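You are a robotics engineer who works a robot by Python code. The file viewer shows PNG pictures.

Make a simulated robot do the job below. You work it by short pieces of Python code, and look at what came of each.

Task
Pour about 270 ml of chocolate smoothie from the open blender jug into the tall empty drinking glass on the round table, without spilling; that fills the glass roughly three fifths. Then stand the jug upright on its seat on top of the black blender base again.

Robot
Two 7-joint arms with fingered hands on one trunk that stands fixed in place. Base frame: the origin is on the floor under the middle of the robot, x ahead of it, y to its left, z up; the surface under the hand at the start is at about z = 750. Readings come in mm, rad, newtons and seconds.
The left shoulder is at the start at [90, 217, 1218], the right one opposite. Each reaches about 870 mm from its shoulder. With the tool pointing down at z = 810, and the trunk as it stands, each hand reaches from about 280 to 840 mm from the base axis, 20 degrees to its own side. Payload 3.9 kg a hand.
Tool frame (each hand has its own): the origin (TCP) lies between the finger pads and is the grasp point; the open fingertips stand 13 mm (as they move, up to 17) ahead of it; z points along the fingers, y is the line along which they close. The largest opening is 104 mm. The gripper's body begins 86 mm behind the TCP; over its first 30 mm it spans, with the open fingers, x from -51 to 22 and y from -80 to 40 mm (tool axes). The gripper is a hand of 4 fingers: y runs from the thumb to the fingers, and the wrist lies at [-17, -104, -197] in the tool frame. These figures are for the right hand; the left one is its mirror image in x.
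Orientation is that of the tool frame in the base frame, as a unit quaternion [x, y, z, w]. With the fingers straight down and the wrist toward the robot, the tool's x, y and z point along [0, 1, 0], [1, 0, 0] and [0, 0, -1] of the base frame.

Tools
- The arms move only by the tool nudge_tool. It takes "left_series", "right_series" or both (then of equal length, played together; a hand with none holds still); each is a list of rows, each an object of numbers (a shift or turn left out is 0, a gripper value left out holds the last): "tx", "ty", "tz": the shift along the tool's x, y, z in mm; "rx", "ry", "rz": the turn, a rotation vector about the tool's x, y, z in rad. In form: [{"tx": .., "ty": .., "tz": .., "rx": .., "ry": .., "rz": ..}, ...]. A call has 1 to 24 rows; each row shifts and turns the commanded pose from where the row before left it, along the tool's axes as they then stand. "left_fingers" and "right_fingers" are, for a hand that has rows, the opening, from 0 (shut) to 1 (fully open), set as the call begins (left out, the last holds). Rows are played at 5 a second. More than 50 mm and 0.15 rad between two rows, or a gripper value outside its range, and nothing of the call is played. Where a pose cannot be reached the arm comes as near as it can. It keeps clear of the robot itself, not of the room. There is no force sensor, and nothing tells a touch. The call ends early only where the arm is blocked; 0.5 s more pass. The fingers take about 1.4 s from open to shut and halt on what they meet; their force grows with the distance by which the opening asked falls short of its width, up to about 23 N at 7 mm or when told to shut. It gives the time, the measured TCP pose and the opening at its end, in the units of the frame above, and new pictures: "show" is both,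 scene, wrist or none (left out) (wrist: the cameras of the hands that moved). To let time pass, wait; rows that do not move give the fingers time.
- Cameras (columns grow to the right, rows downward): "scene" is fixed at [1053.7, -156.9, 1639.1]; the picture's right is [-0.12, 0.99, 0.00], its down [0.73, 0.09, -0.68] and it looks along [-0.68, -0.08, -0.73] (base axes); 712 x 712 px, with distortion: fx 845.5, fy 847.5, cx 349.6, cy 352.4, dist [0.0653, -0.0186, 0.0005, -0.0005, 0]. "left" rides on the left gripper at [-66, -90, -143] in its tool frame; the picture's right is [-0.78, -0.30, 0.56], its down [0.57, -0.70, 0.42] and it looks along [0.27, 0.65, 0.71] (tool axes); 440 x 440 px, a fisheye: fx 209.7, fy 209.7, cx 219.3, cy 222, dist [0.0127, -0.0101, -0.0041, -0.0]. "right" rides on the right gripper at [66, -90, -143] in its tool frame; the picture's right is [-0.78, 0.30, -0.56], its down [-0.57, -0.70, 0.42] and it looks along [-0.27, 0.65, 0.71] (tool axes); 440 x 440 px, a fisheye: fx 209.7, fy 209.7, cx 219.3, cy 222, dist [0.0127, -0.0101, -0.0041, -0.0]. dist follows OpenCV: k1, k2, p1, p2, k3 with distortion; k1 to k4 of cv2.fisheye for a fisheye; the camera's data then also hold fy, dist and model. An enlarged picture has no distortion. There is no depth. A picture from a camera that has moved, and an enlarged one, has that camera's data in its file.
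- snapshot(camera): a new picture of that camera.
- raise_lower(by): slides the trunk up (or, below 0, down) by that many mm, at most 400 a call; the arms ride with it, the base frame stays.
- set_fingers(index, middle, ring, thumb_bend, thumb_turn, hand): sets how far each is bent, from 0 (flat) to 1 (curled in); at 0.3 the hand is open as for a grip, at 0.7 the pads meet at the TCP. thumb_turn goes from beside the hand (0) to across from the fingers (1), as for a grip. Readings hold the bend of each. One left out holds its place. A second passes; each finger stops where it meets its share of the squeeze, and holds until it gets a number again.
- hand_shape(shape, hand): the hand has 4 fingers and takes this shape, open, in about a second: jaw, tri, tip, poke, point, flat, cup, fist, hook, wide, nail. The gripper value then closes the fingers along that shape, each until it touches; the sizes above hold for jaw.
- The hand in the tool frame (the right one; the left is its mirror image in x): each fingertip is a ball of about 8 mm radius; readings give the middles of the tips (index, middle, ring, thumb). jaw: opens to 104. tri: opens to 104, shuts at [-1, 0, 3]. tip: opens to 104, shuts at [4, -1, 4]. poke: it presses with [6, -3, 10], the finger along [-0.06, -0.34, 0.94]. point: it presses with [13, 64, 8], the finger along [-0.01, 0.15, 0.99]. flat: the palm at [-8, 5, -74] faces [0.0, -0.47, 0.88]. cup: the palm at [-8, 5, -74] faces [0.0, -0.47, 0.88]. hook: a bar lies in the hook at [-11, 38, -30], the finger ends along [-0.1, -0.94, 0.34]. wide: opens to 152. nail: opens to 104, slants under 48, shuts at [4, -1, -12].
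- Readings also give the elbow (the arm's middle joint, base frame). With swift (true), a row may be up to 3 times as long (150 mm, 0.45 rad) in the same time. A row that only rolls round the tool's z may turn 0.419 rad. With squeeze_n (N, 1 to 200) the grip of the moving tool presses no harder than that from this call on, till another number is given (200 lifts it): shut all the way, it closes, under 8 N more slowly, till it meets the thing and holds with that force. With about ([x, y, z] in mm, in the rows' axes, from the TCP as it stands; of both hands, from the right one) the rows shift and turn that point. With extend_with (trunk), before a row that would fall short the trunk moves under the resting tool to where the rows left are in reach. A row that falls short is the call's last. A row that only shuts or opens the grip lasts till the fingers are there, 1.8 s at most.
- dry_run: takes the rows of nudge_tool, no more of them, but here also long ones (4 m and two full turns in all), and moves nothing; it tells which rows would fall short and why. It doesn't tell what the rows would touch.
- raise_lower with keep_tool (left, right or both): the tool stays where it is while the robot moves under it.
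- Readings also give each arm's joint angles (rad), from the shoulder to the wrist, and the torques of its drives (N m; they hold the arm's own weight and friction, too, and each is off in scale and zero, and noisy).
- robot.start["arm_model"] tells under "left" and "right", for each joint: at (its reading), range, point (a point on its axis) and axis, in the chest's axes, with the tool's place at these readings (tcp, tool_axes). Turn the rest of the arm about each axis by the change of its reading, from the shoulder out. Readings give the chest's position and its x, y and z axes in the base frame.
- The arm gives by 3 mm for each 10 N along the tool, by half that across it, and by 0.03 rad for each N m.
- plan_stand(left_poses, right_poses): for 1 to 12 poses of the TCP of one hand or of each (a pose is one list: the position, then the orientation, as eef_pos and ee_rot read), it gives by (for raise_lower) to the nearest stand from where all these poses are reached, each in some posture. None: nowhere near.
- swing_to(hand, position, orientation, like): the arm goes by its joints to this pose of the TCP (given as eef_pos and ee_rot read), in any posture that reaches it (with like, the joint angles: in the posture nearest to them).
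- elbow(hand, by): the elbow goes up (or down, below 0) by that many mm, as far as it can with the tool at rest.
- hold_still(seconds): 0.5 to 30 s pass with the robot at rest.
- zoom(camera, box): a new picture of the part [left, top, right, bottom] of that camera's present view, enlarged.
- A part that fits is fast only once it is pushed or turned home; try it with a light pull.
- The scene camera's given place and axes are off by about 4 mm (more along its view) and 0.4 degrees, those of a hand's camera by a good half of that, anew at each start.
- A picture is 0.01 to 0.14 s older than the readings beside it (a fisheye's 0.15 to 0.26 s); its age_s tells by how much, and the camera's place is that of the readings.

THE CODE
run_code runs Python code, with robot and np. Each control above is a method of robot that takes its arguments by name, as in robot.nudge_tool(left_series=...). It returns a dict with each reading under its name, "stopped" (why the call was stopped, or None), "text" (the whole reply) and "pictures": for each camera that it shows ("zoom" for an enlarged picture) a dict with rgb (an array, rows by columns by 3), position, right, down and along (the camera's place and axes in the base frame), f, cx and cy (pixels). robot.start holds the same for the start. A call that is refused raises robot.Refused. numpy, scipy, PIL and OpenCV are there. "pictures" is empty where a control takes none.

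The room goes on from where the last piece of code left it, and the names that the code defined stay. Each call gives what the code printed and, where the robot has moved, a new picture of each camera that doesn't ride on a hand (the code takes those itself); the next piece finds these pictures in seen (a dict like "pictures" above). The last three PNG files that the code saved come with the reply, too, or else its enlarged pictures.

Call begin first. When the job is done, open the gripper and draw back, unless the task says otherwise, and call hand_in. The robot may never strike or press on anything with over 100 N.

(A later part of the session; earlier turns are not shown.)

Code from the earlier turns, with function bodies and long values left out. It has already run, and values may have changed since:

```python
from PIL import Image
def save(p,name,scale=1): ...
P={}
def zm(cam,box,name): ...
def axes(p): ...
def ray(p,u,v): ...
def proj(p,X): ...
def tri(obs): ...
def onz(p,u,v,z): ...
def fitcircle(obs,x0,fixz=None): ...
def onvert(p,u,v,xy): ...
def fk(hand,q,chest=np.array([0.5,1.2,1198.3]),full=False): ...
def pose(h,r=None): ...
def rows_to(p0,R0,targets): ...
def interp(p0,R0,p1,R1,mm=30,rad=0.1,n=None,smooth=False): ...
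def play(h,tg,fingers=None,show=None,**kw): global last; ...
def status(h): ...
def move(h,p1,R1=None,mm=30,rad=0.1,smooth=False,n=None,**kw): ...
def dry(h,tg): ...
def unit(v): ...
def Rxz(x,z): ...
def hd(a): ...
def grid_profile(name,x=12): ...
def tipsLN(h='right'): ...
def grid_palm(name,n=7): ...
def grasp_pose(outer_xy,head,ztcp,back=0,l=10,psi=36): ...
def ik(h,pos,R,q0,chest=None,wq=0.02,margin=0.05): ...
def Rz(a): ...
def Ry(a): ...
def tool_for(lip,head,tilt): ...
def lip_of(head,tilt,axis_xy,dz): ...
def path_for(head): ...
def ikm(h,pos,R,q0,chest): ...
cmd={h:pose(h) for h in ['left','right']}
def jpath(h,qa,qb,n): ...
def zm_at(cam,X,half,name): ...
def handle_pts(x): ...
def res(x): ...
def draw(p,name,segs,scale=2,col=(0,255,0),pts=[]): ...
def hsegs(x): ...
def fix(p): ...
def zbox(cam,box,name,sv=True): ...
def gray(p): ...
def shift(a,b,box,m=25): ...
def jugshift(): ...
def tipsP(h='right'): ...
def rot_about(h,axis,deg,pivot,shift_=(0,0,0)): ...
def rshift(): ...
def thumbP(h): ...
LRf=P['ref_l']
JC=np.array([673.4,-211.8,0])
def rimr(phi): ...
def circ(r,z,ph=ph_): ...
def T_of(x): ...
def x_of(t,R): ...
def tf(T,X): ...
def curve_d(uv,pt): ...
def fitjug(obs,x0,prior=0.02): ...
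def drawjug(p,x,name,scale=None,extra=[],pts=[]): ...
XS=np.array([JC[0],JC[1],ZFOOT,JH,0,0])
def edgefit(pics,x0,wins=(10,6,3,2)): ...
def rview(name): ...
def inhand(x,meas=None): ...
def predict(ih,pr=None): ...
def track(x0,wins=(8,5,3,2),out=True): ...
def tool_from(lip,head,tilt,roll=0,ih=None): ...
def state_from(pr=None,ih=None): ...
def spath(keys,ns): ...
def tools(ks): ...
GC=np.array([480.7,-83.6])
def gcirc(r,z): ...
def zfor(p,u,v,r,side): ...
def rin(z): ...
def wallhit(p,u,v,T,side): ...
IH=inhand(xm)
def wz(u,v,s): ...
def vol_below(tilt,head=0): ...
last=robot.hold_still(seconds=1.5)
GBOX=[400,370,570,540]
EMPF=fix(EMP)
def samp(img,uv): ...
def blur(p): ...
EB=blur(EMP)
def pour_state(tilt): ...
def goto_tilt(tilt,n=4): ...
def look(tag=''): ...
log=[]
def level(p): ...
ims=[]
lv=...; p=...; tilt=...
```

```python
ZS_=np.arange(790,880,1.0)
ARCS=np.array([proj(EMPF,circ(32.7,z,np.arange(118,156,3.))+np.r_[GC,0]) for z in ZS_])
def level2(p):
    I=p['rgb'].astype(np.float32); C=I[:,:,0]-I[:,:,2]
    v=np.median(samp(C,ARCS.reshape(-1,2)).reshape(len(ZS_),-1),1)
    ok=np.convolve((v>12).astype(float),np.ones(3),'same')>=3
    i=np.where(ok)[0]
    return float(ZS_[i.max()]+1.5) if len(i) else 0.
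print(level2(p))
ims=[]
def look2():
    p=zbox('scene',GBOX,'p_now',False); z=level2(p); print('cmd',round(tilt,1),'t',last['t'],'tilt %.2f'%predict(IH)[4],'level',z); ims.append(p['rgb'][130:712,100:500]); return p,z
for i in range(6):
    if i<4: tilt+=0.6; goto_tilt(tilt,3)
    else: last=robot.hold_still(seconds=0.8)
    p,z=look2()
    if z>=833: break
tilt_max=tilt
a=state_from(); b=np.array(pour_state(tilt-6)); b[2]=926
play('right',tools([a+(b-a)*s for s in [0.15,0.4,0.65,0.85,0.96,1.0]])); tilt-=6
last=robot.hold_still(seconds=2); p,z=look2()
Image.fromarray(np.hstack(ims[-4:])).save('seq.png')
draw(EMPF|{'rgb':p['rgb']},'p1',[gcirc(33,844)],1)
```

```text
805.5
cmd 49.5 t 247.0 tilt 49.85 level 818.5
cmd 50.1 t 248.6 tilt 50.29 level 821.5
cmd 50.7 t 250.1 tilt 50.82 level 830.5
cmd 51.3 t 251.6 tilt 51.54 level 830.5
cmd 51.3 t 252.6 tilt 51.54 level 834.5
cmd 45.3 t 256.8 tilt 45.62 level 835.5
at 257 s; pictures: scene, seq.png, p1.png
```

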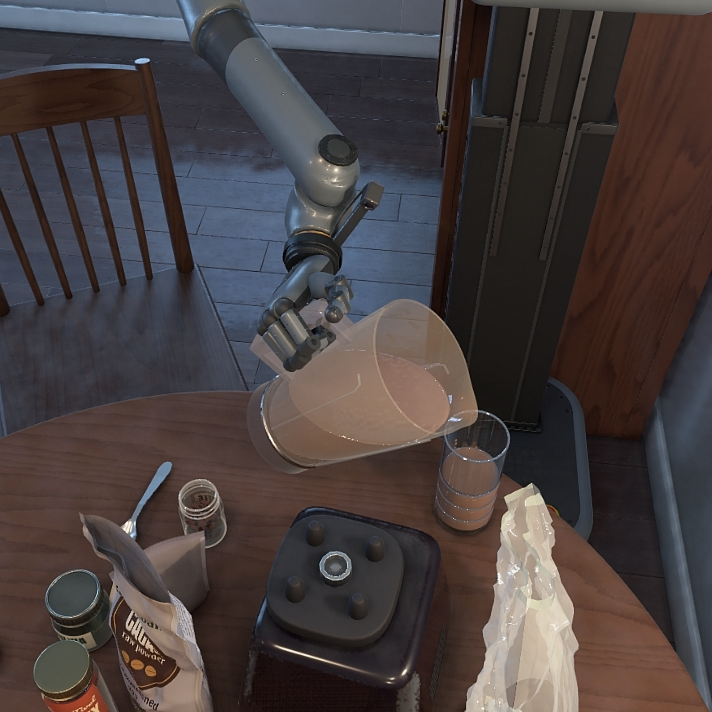

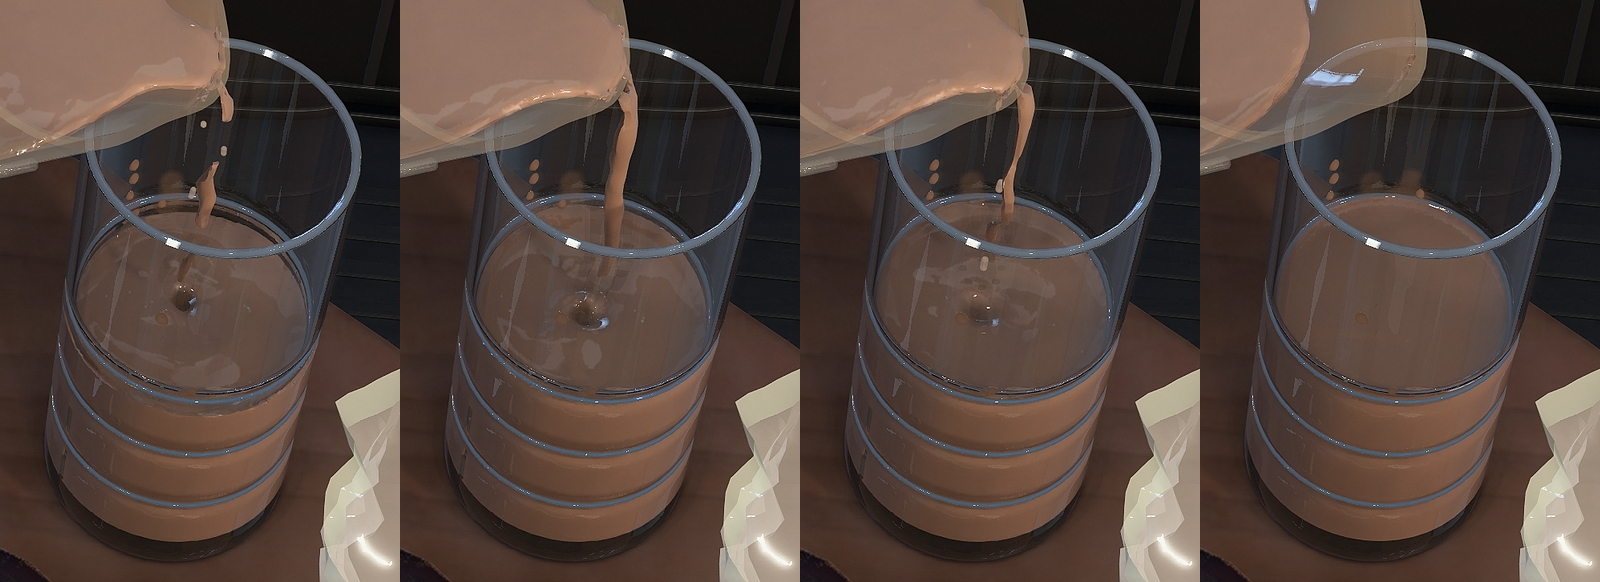

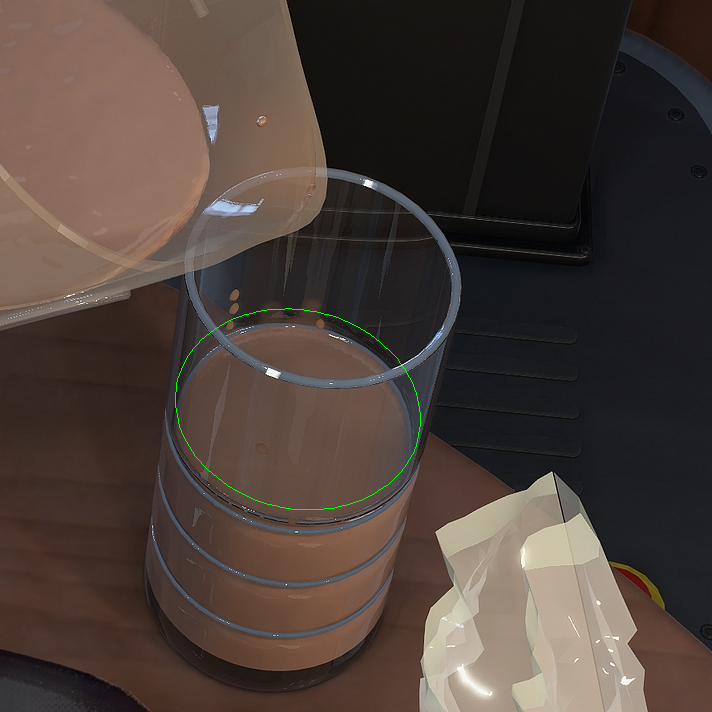

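```python
last=robot.hold_still(seconds=2)
g=fix(zbox('scene',[412,412,532,532],'g_m'))
zl=zm_at('left',[482,-86,880],16,'p_l')
draw(g,'g_o',[gcirc(33,836),gcirc(33,763),gcirc(33.2,903)],1)
```

```text
at 259 s; pictures: scene, g_m.png, p_l.png, g_o.png
```

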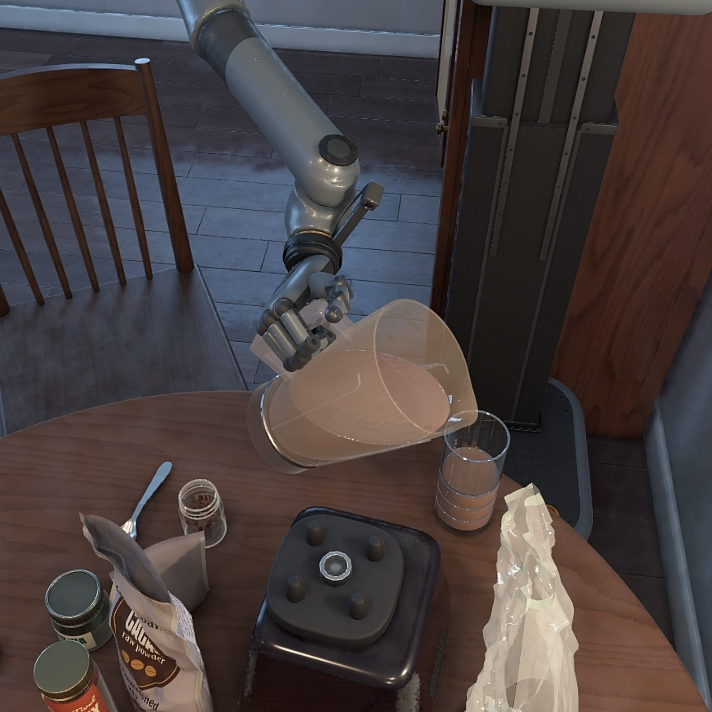

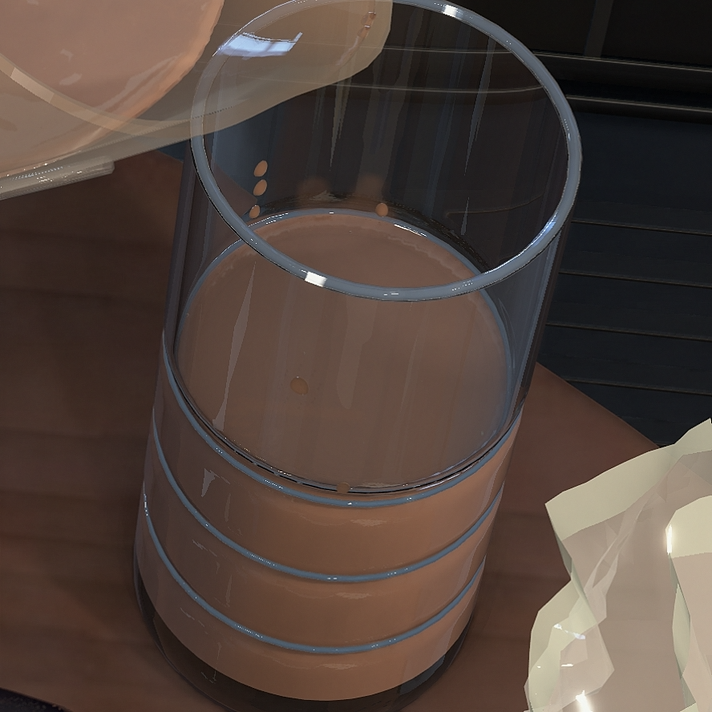

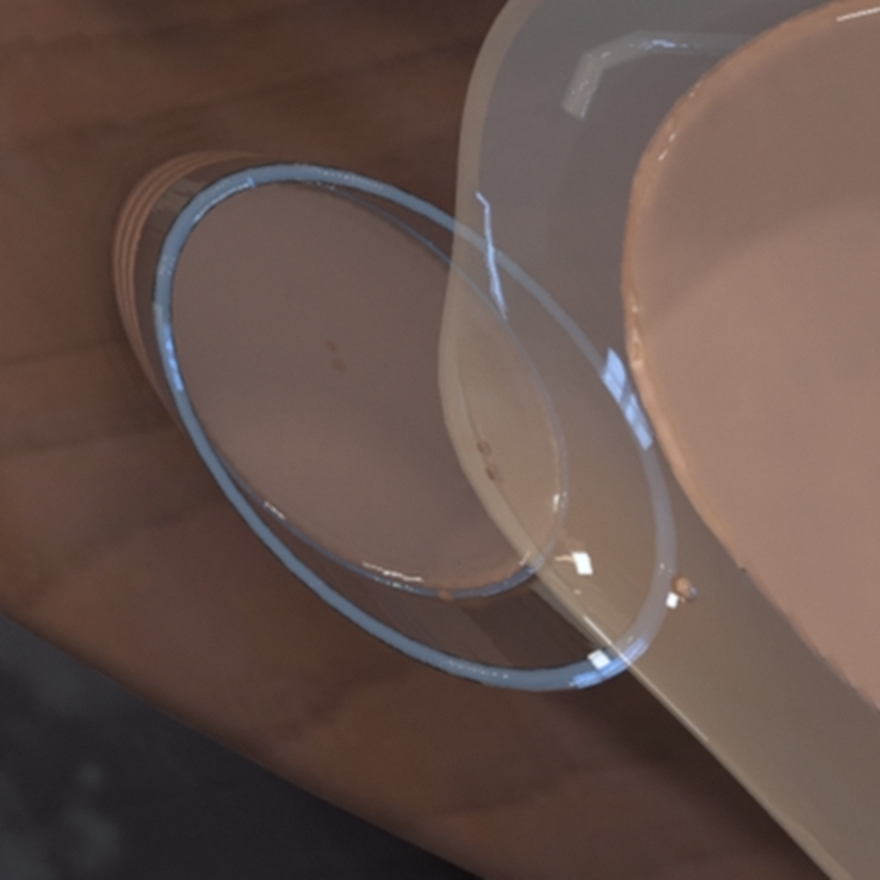

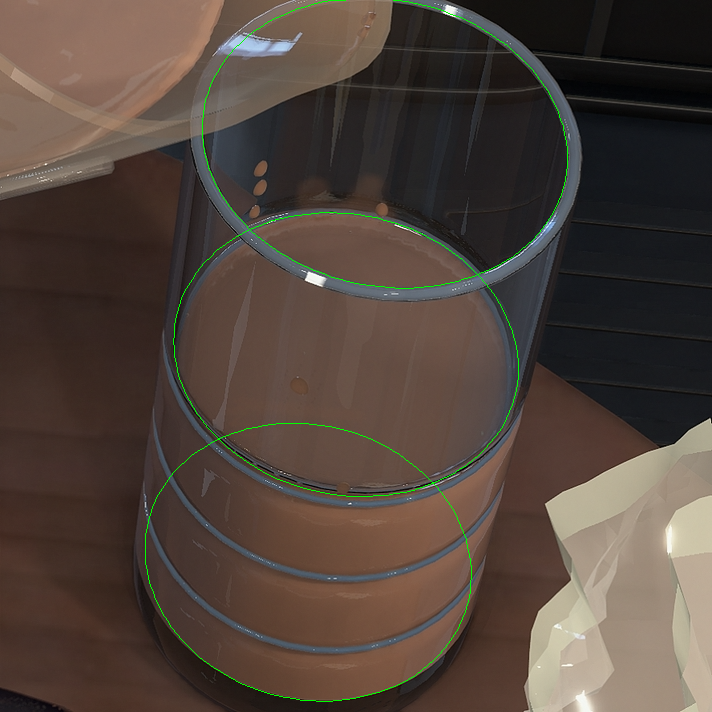

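```python
ims=[]
a=state_from(); b=np.array(pour_state(50.3))
play('right',tools(spath([a,b],[12]))); tilt=50.3; p,z=look2()
for i in range(10):
    if tilt<52.0: tilt+=0.6; goto_tilt(tilt,3)
    else: last=robot.hold_still(seconds=0.5)
    p,z=look2()
    if z>=841: break
a=state_from(); b=np.array(pour_state(tilt-6)); b[2]=926
play('right',tools([a+(b-a)*s for s in [0.15,0.4,0.65,0.85,0.96,1.0]])); tilt-=6
last=robot.hold_still(seconds=3); p,z=look2()
Image.fromarray(np.hstack(ims[-4:])).save('seq.png')
g=fix(zbox('scene',[412,412,532,532],'g_m',False))
draw(g,'g_o',[gcirc(33,843),gcirc(33,763)],1); save(g,'g_m.png')
```

```text
cmd 50.3 t 261.9 tilt 50.67 level 839.5
cmd 50.9 t 263.4 tilt 51.33 level 840.5
cmd 51.5 t 264.9 tilt 51.97 level 842.5
cmd 45.5 t 270.1 tilt 45.88 level 842.5
at 270 s; pictures: scene, seq.png, g_o.png, g_m.png
```

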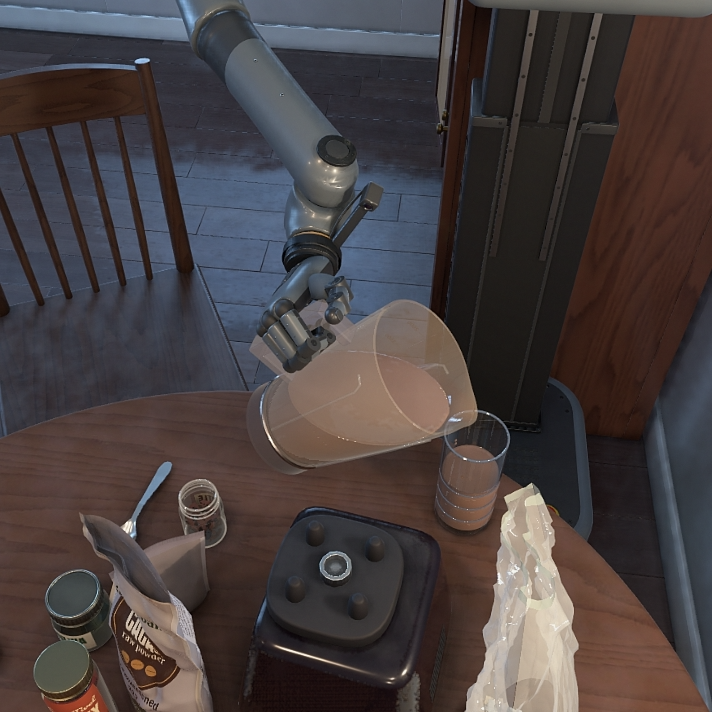

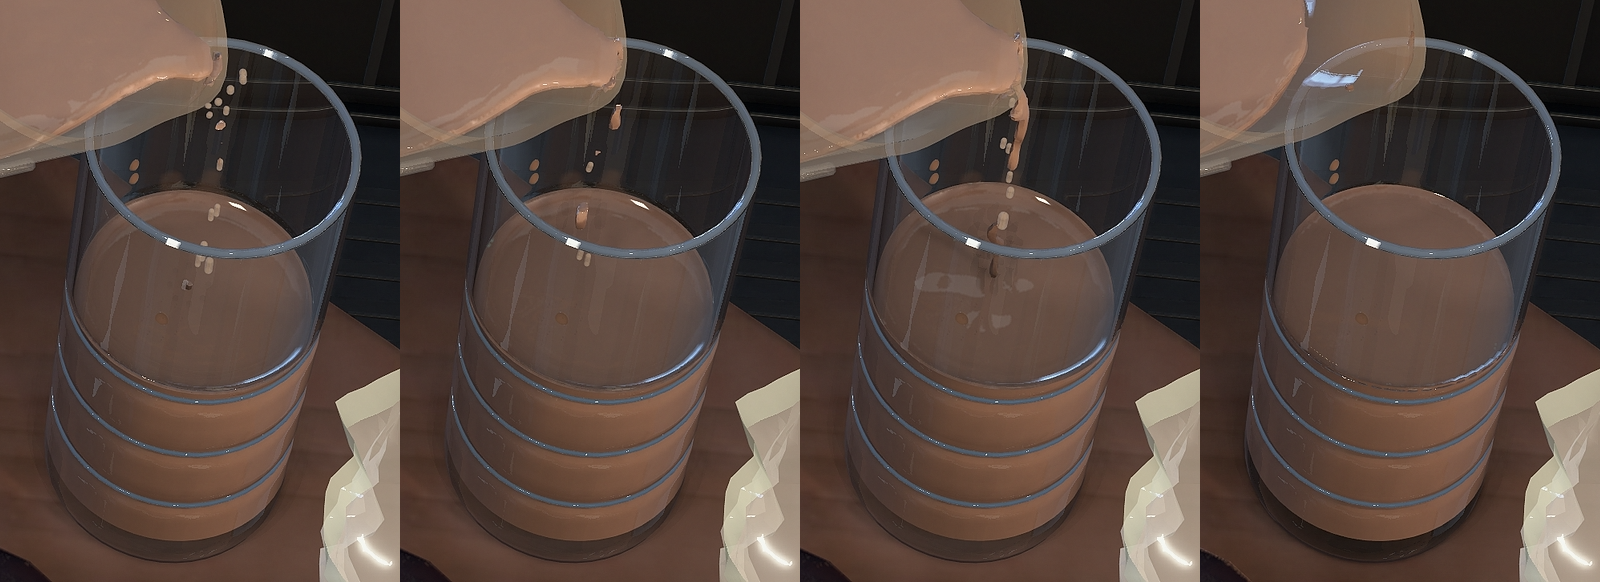

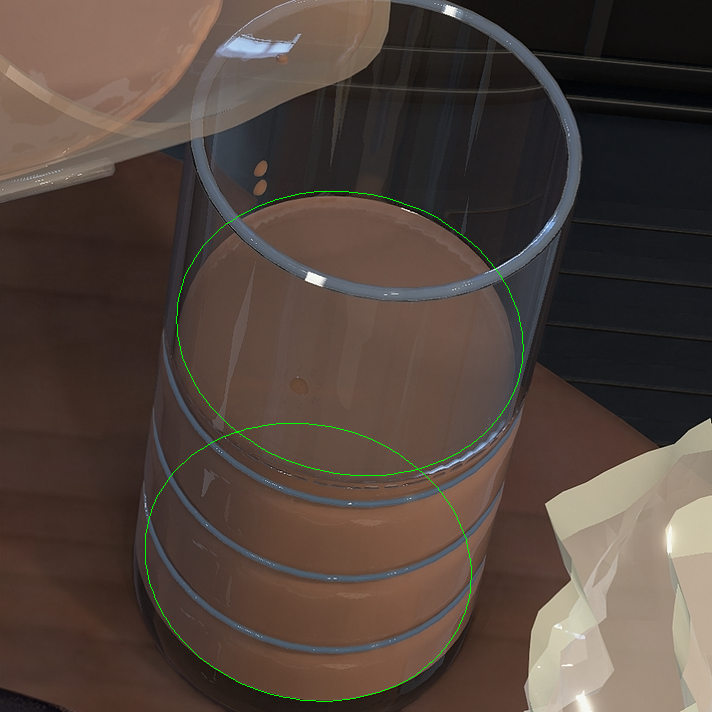

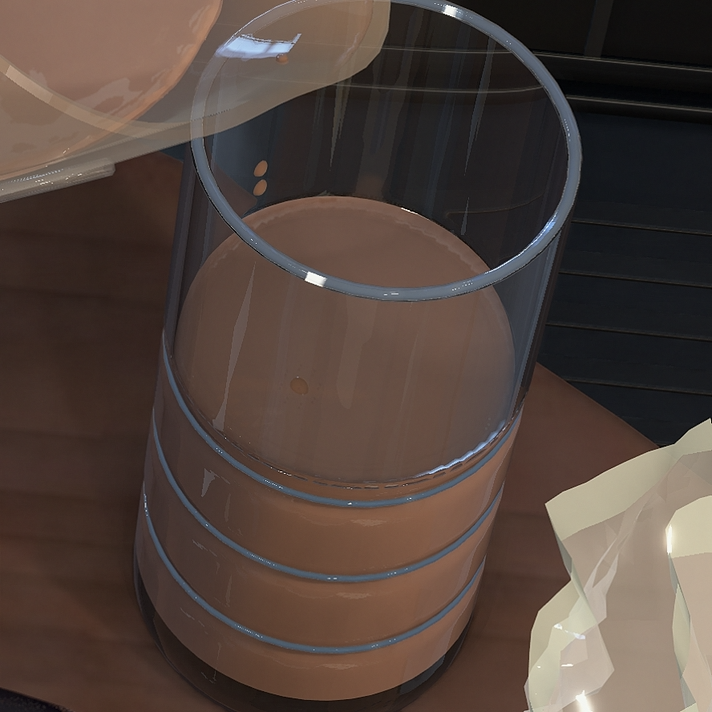

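```python
ims=[]
a=state_from(); b=np.array(pour_state(50.5))
play('right',tools(spath([a,b],[14]))); tilt=50.5; p,z=look2()
for i in range(8):
    if z>=844.4: break
    if tilt<52.0: tilt+=0.55; goto_tilt(tilt,3)
    else: last=robot.hold_still(seconds=0.5)
    p,z=look2()
a=state_from(); b=np.array(pour_state(tilt-6)); b[2]=926
play('right',tools([a+(b-a)*s for s in [0.15,0.4,0.65,0.85,0.96,1.0]])); tilt-=6
last=robot.hold_still(seconds=3); p,z=look2()
g=fix(zbox('scene',[412,412,532,532],'g_m',False))
draw(g,'g_o',[gcirc(33,844),gcirc(33,763)],1); save(g,'g_m.png')
```

```text
cmd 50.5 t 273.1 tilt 50.96 level 841.5
cmd 51.0 t 274.0 tilt 51.51 level 844.5
cmd 45.0 t 278.7 tilt 45.86 level 842.5
at 279 s; pictures: scene, g_o.png, g_m.png
```

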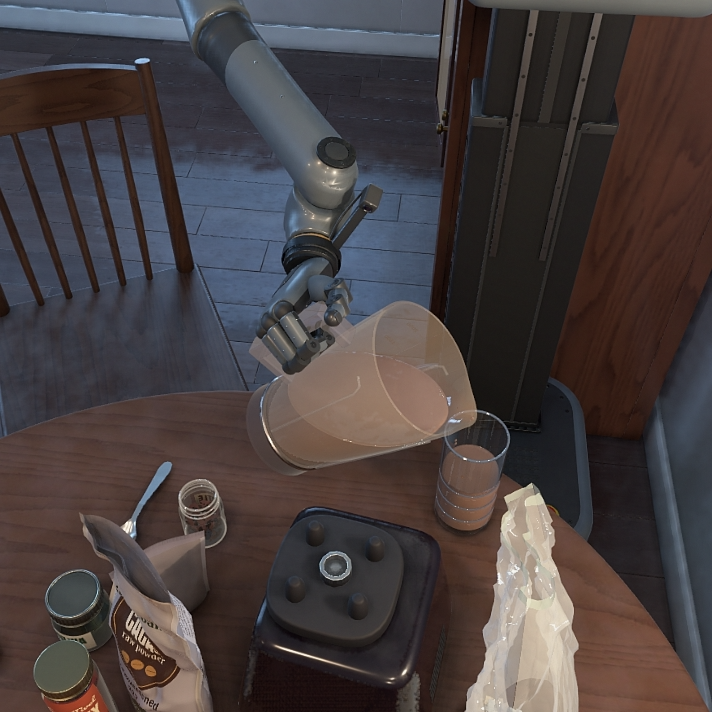

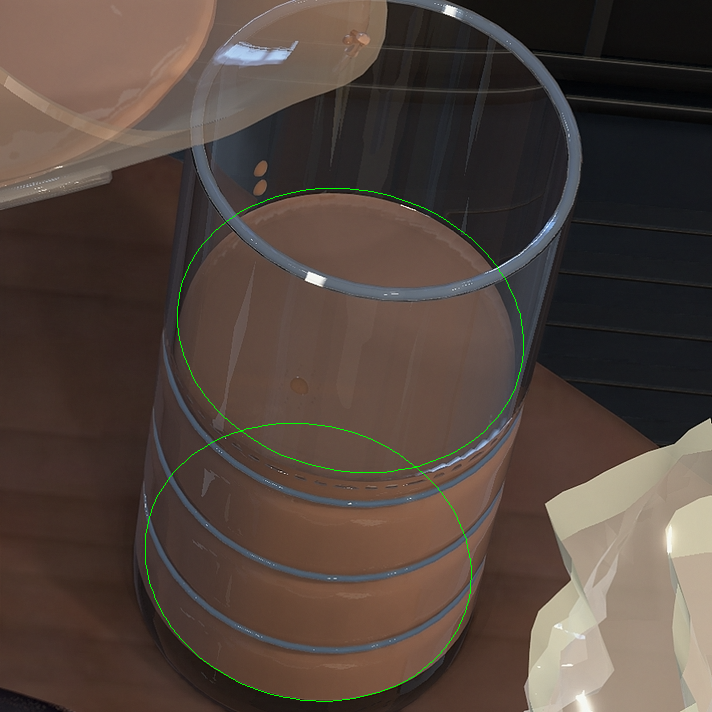

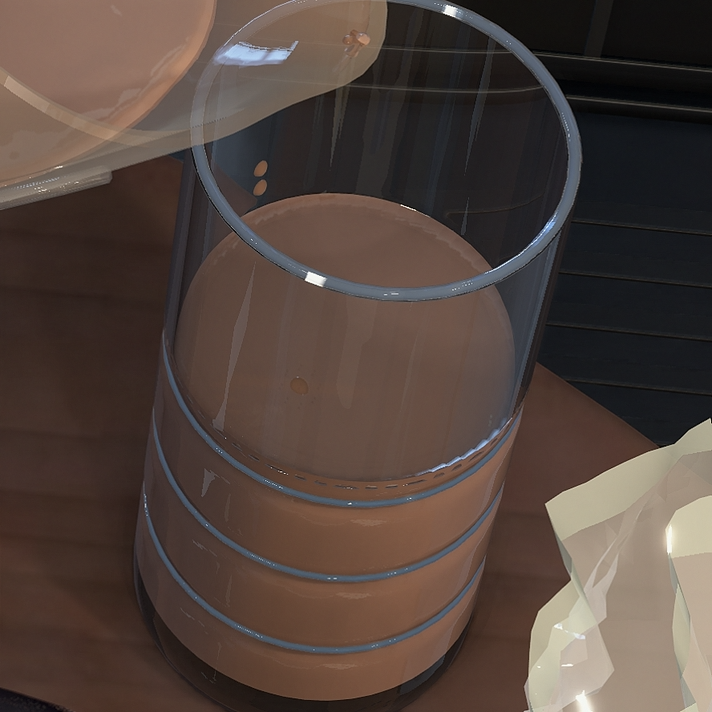

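```python
keys=[state_from(),[480,-90,990,79.3,29,0],[486,-105,1110,79.3,15,0]]
play('right',tools(spath(keys[:2],[22]))); last=robot.hold_still(seconds=1.5)
play('right',tools(spath(keys[1:],[22]))); status('right'); print(tipsP())
keys=[state_from(),[565,-150,1214,70,0,0]]
play('right',tools(spath(keys,[22]))); last=robot.hold_still(seconds=1); status('right'); print(tipsP())
xp=predict(IH); print('pred',xp)
c=tf(T_of(xp),[-20,0,1050])
zs=fix(zm_at('scene',c,160,'t_s')); drawjug(zs,xp,'t_s')
zbox('scene',[300,370,560,630],'tbl')
```

```text
right t 290.4 pos [ 500.2 -268.7 1098.2] err [ 0.4   0.14 -3.24] roterr deg [-0.12  0.17 -0.15] 
  q [-0.429, 1.105, -0.262, 2.283, 2.084, 0.567, 0.323] elbow [2.8, -476.1, 1235.2] 
  tau [12.54, 4.71, 10.05, 16.99, -1.44, 1.86, 2.08] 
  bend [0.97, 0.99, 1.0, 0.82, 0.22] w 53.4 chest [2.5, -1.4, 1363.4]
[[7.0, 10.9, 29.9], [-10.9, 10.8, 26.8], [-30.0, 5.8, 23.4]]
right t 297.0 pos [ 555.8 -305.6 1161.2] err [ 1.05  1.16 -3.53] roterr deg [ 0.03  0.57 -0.16] 
  q [-0.284, 1.073, -0.18, 2.243, 2.354, 0.663, 0.361] elbow [34.0, -474.8, 1223.7] 
  tau [15.96, 5.46, 11.66, 16.14, -1.52, 0.79, 2.37] 
  bend [0.96, 0.99, 1.0, 0.82, 0.24] w 53.6 chest [4.5, -2.4, 1365.9]
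[[7.0, 11.4, 33.1], [-10.9, 10.9, 27.2], [-30.7, 4.5, 24.0]]
pred [ 532.71 -236.01  983.3    70.02    0.62    0.61]
at 297 s; pictures: scene, t_s.png, tbl.png
```

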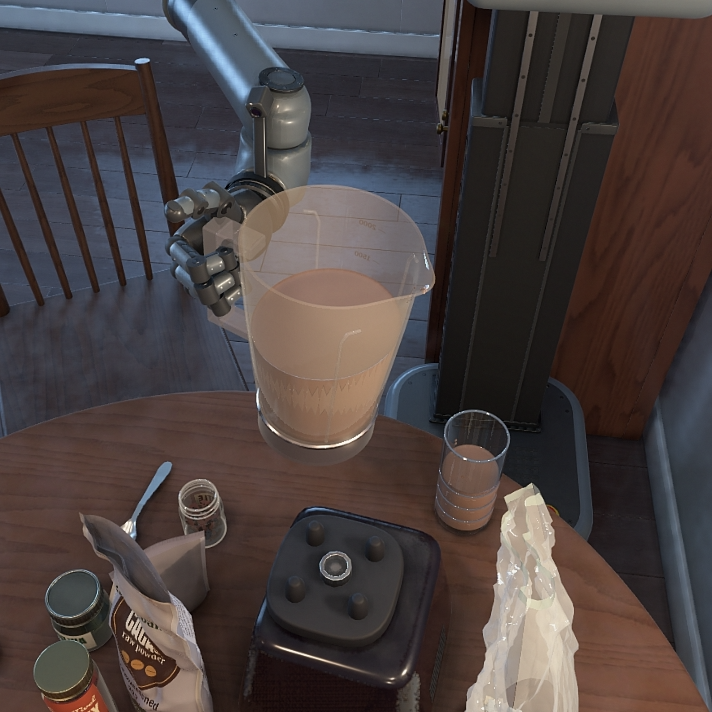

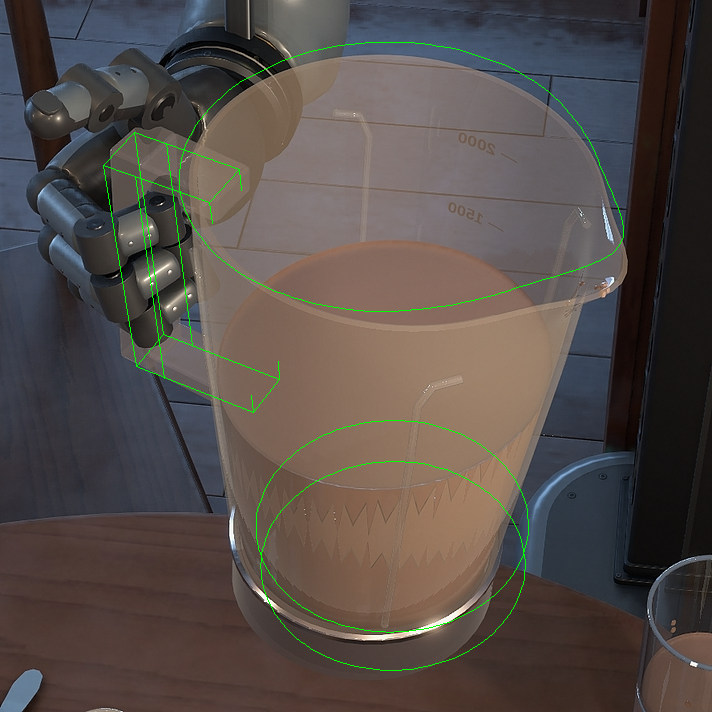

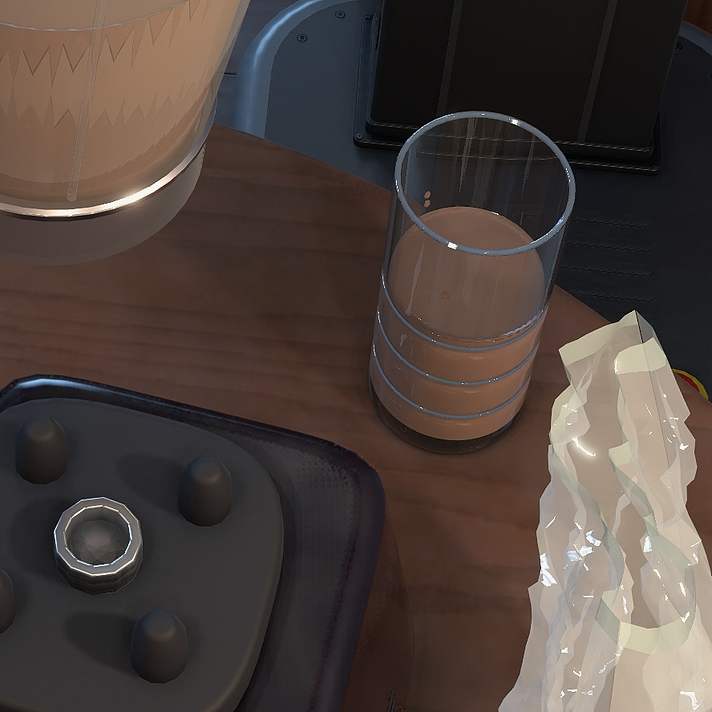

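```python
TS=fix(P['t_s']); TL=zm_at('left',tf(T_of(xp),[-10,0,1130]),48,'t_l')
xm=fitjug([(TS,'rim',[(187,185),(210,120),(280,72),(385,56),(490,76),(570,130),(610,200),(627,262),(620,283),(600,296),(540,307),(470,324),(390,329),(290,308),(215,255)]),(TS,'ring',[(232,530),(262,592),(320,630),(370,638),(440,624),(485,590)]),(TS,'foot',[(240,600),(290,655),(365,677),(440,660)]),(TS,'B0',(122,357))],xp)
drawjug(TS,xm,'o1'); drawjug(TL,xm,'o2')
zm_at('scene',tf(T_of(xm),[-105,0,1080]),60,'s_g')
```

```text
jug [ 533.49 -248.22  979.12   68.54    4.36   -0.44] rms 1.12
at 297 s; pictures: o1.png, o2.png, s_g.png
```

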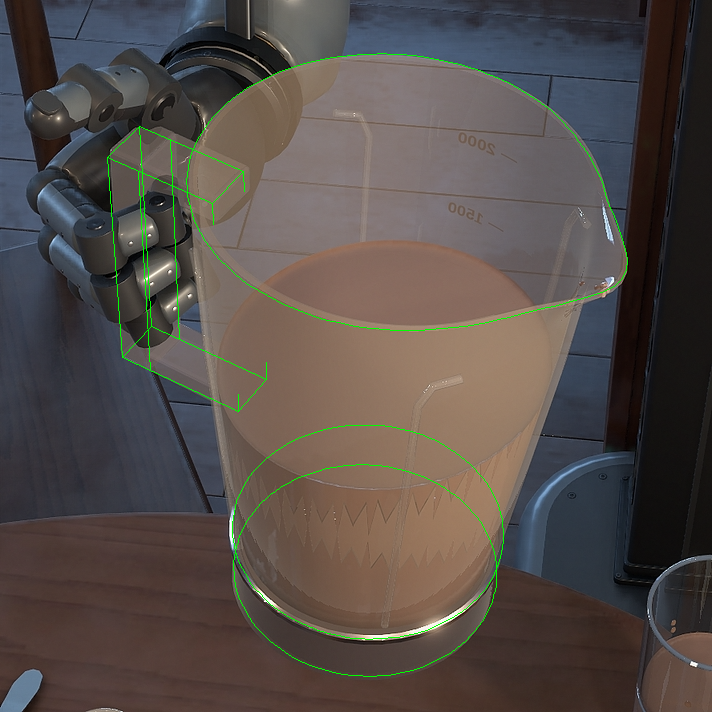

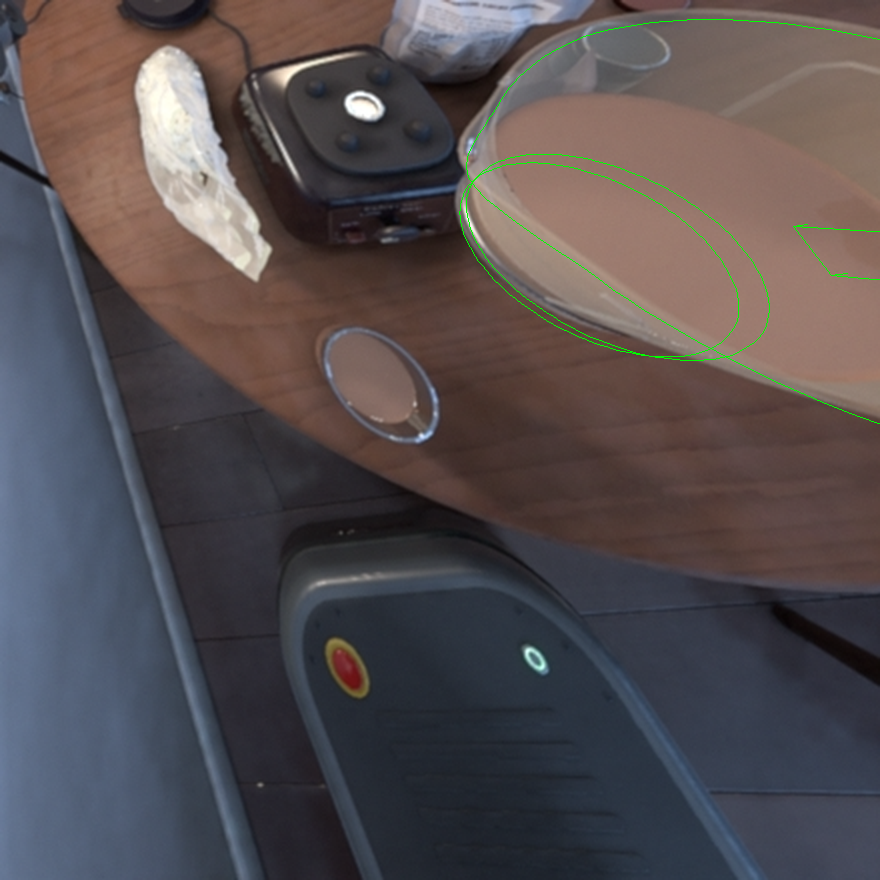

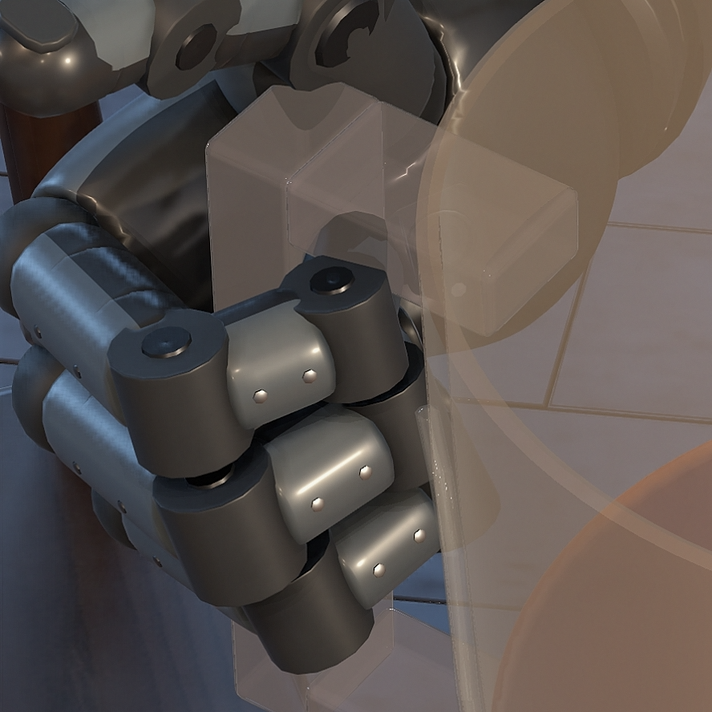

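```python
IH=inhand(xm); IHc=inhand(xm,cmd['right'])
def tool_x(x):
    t,RJ=T_of(np.array(x,float)); R=RJ@IHc[1].T; return t-R@IHc[0],R
def go_x(x,n):
    a=predict(IHc,cmd['right']); play('right',[tool_x(k) for k in spath([a,np.array(x,float)],[n])])
xt=np.array([JC[0],JC[1],984,50.2,0,0])
a=predict(IHc,cmd['right']); print(dry('right',[tool_x(k) for k in spath([a,xt],[24])]))
go_x(xt,24); last=robot.hold_still(seconds=1.5); status('right'); print(tipsP())
xp=predict(IH); print(xp)
zs=fix(zbox('scene',[190,270,570,650],'t_s')); TL=zm_at('left',[665,-215,1090],52,'t_l')
drawjug(zs,xp,'t_s'); drawjug(TL,xp,'t_l')
```

```text
every row is in reach
right fingertips at the last pose, as now bent (base frame): [[617.0, -288.0, 1160.0], [616.0, -287.0, 1141.0], [613.0, -281.0, 1122.0], [628.0, -329.0, 1214.0]]
right t 304.2 pos [ 666.8 -284.6 1162.8] err [-0.48  1.1  -2.39] roterr deg [ 0.25  0.23 -0.16] 
  q [0.176, 0.695, -0.377, 1.915, 2.346, 0.97, 0.131] elbow [148.7, -399.5, 1145.1] 
  tau [24.76, 4.2, 10.32, 20.17, -2.36, -0.82, 2.45] 
  bend [0.96, 0.99, 1.0, 0.82, 0.24] w 53.3 chest [3.7, -1.1, 1365.8]
[[7.0, 11.4, 33.1], [-10.9, 10.9, 27.2], [-29.7, 4.4, 23.2]]
[ 672.44 -211.57  985.1    50.16   -0.23   -0.22]
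at 304 s; pictures: scene, t_s.png, t_l.png
```

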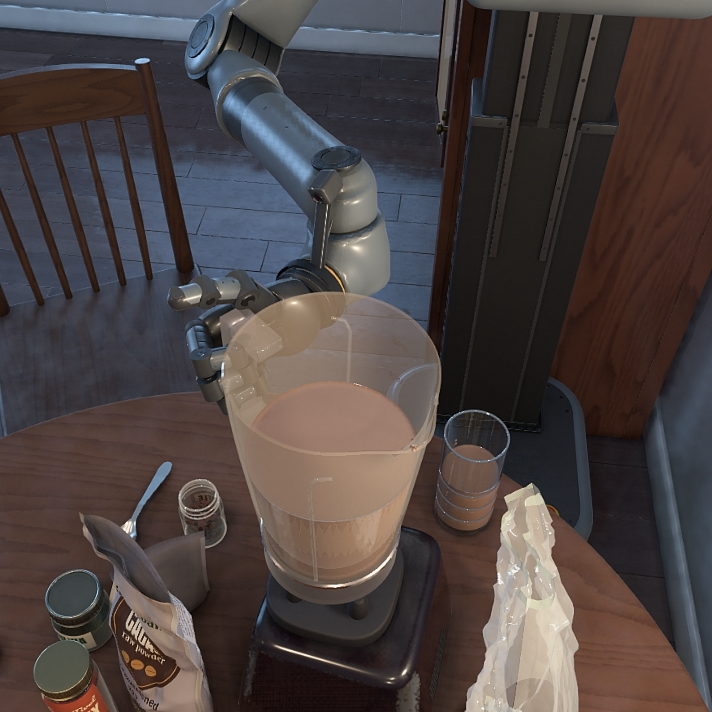

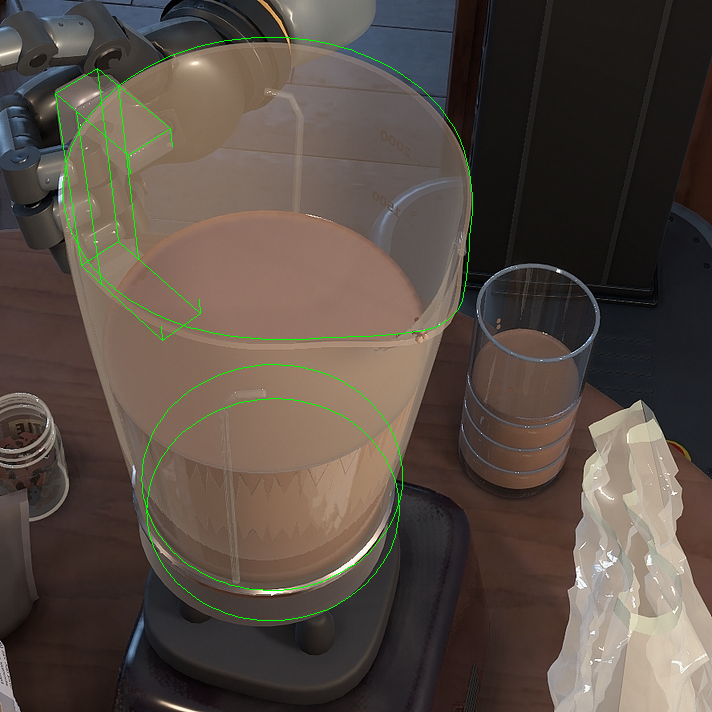

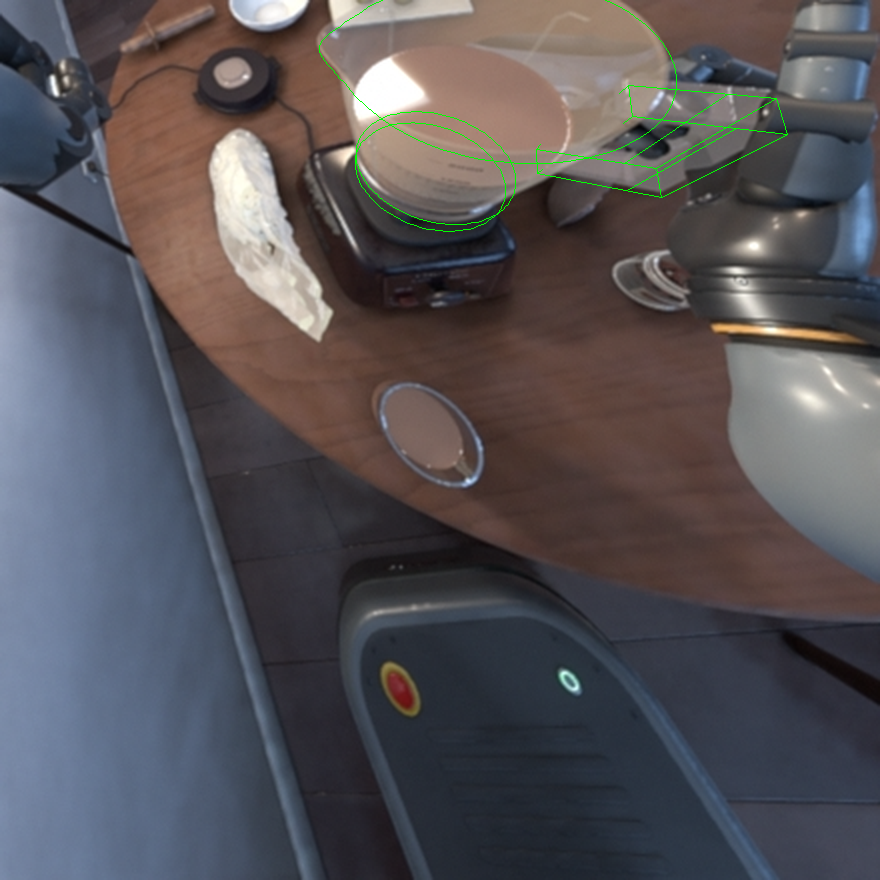

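```python
TS=fix(P['t_s'])
xm=fitjug([(TS,'rim',[(59,190),(78,125),(140,68),(210,47),(275,42),(360,60),(430,110),(468,180),(463,280),(450,322),(425,342),(380,345),(300,348),(220,343),(130,305),(75,245)]),(TS,'ring',[(137,505),(165,557),(215,587),(268,594),(330,579),(380,535)]),(TS,'foot',[(150,555),(200,610),(268,627),(330,612),(380,570)])],xp,prior=0.3)
IH=inhand(xm); IHc=inhand(xm,cmd['right'])
go_x([JC[0],JC[1],958,50.2,0,0],10); last=robot.hold_still(seconds=1); status('right'); print(tipsP())
xp=predict(IH); print(xp)
zs=fix(zbox('scene',[190,300,560,670],'t_s')); TL=zm_at('left',[660,-225,1050],45,'t_l')
drawjug(zs,xp,'t_s'); drawjug(TL,xp,'t_l'); drawjug(LRf,XS,'o_ref')
```

```text
jug [ 675.64 -214.5   985.89   48.35    0.27   -0.58] rms 1.79
right t 307.4 pos [ 668.4 -283.3 1135.3] err [ 0.23  1.74 -1.3 ] roterr deg [-0.12  0.42  0.05] 
  q [0.159, 0.681, -0.398, 1.859, 2.29, 0.908, 0.202] elbow [144.6, -392.6, 1142.5] 
  tau [24.82, 4.66, 10.22, 20.97, -2.11, -0.48, 2.43] 
  bend [0.96, 0.99, 1.0, 0.82, 0.25] w 53.3 chest [3.7, -1.1, 1365.8]
[[7.0, 11.4, 33.1], [-10.9, 10.9, 27.2], [-29.7, 4.4, 23.2]]
[ 673.34 -212.28  958.61   50.41    0.4    -0.1 ]
at 307 s; pictures: scene, t_s.png, t_l.png, o_ref.png
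```

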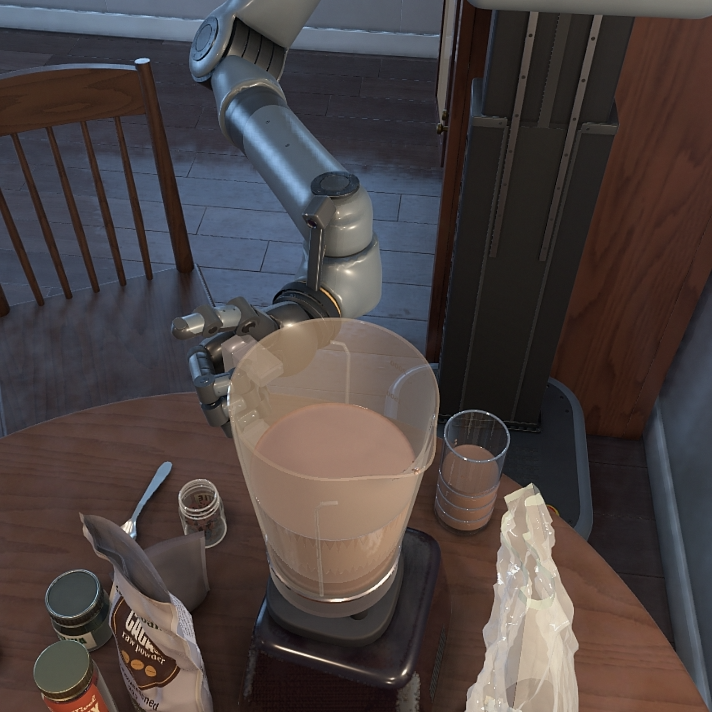

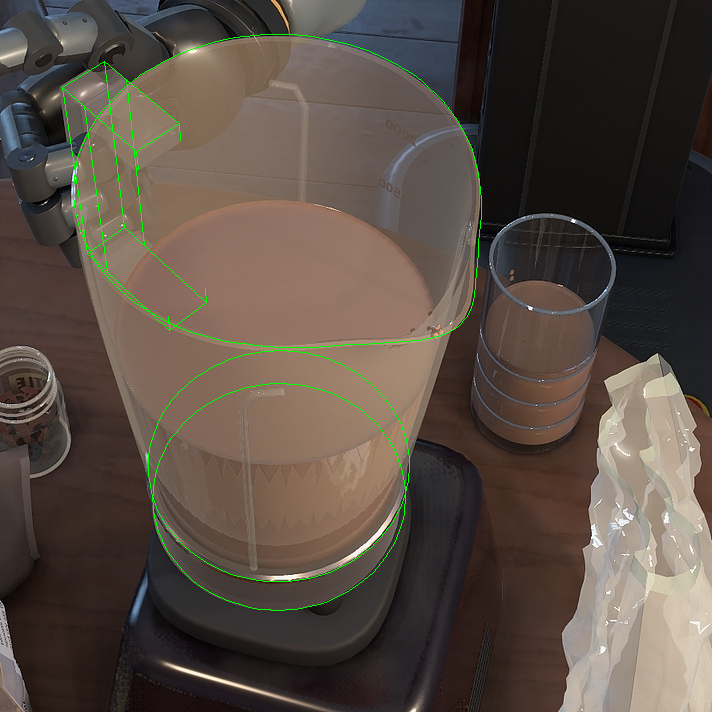

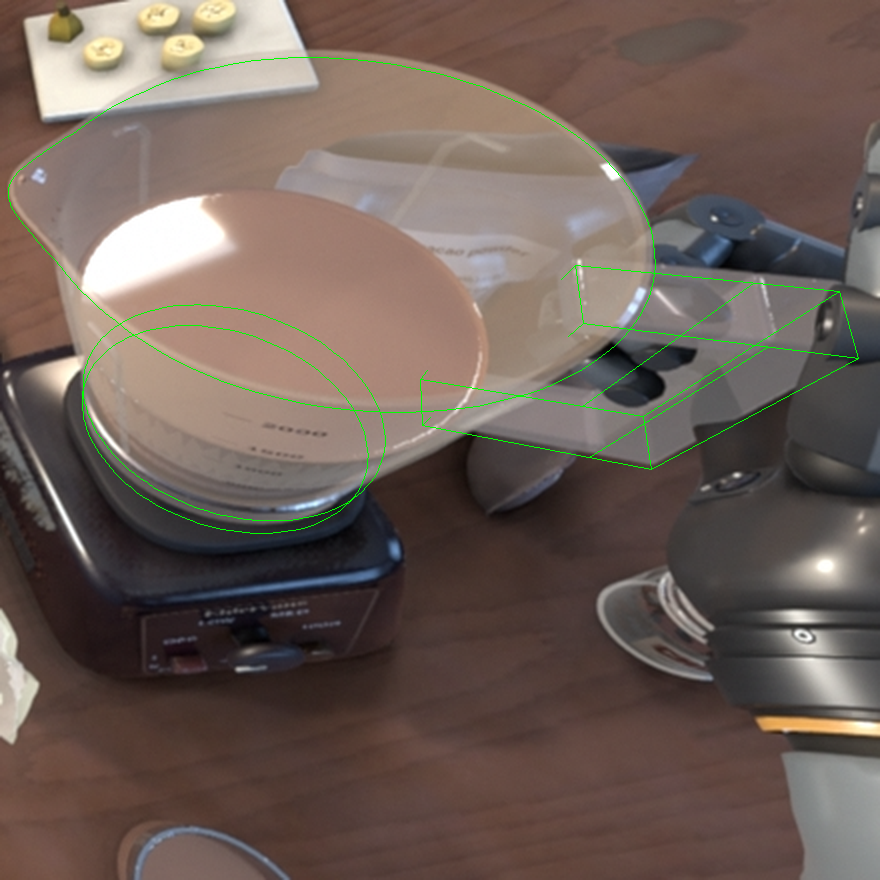

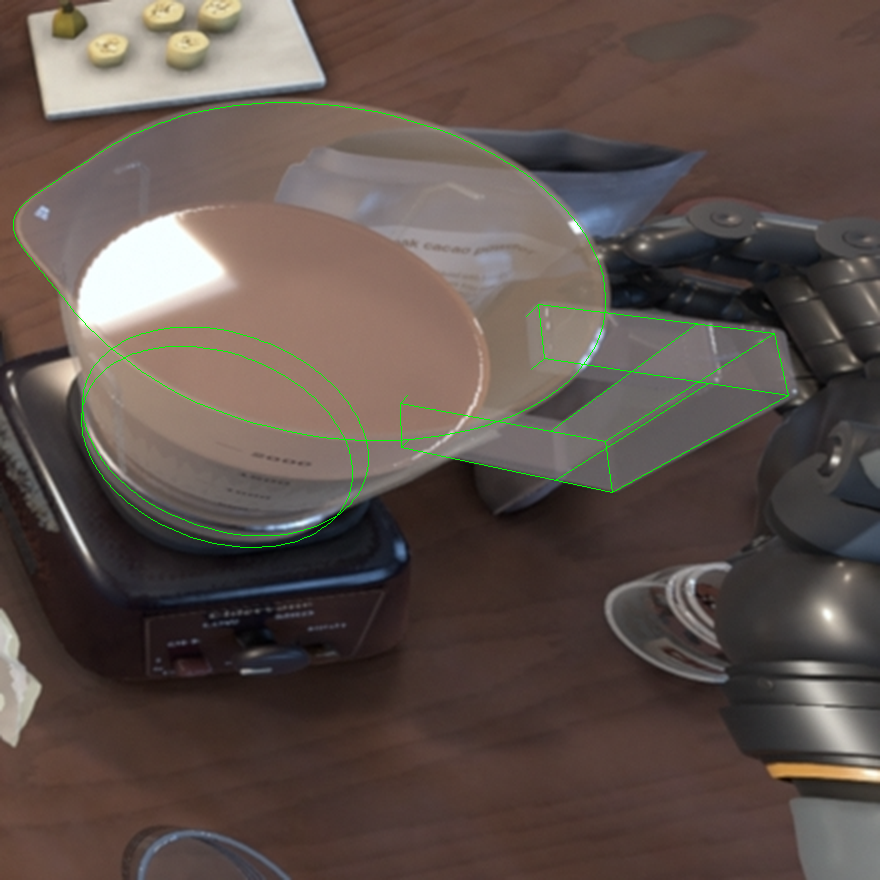

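```python
def load():
    t=np.array(last['right_joint torques']); return 'tau1 %.1f tau4 %.1f tau7 %.2f'%(t[0],t[3],t[6])
for z in [950,942,935,930]:
    go_x([JC[0]-1,JC[1]+0.3,z,50.2,-0.2,0],5); print(z,predict(IH),load(),tipsP()[0],jugshift())
    if last['right_joint torques'][6]<1.6: break
zs=fix(P['now_all']); drawjug(zs,XS,'t_s')
zbox('scene',[235,520,455,712],'now_base')
```

```text
950 [ 673.93 -212.17  950.01   50.47   -0.07   -0.2 ] tau1 24.3 tau4 19.9 tau7 2.44 [7.0, 11.4, 33.1] ('spout', (0.8, -25.0, 0.88), 'ring', (-4.9, -25.0, 0.7))
942 [ 670.8  -211.9   941.36   50.56    0.1    -0.17] tau1 24.9 tau4 20.5 tau7 2.52 [7.0, 11.4, 33.1] ('spout', (2.6, -25.0, 0.94), 'ring', (-0.8, -18.7, 0.94))
935 [ 671.41 -211.71  934.26   50.58   -0.01   -0.05] tau1 24.2 tau4 20.9 tau7 2.48 [7.0, 11.4, 33.1] ('spout', (1.4, -9.6, 0.96), 'ring', (-2.6, -7.1, 0.96))
930 [ 671.21 -211.81  928.16   50.58   -0.01   -0.05] tau1 24.3 tau4 20.8 tau7 2.53 [7.0, 11.4, 33.1] ('spout', (0.3, -4.5, 0.96), 'ring', (-1.6, -4.8, 0.97))
at 313 s; pictures: scene, t_s.png, now_base.png
```

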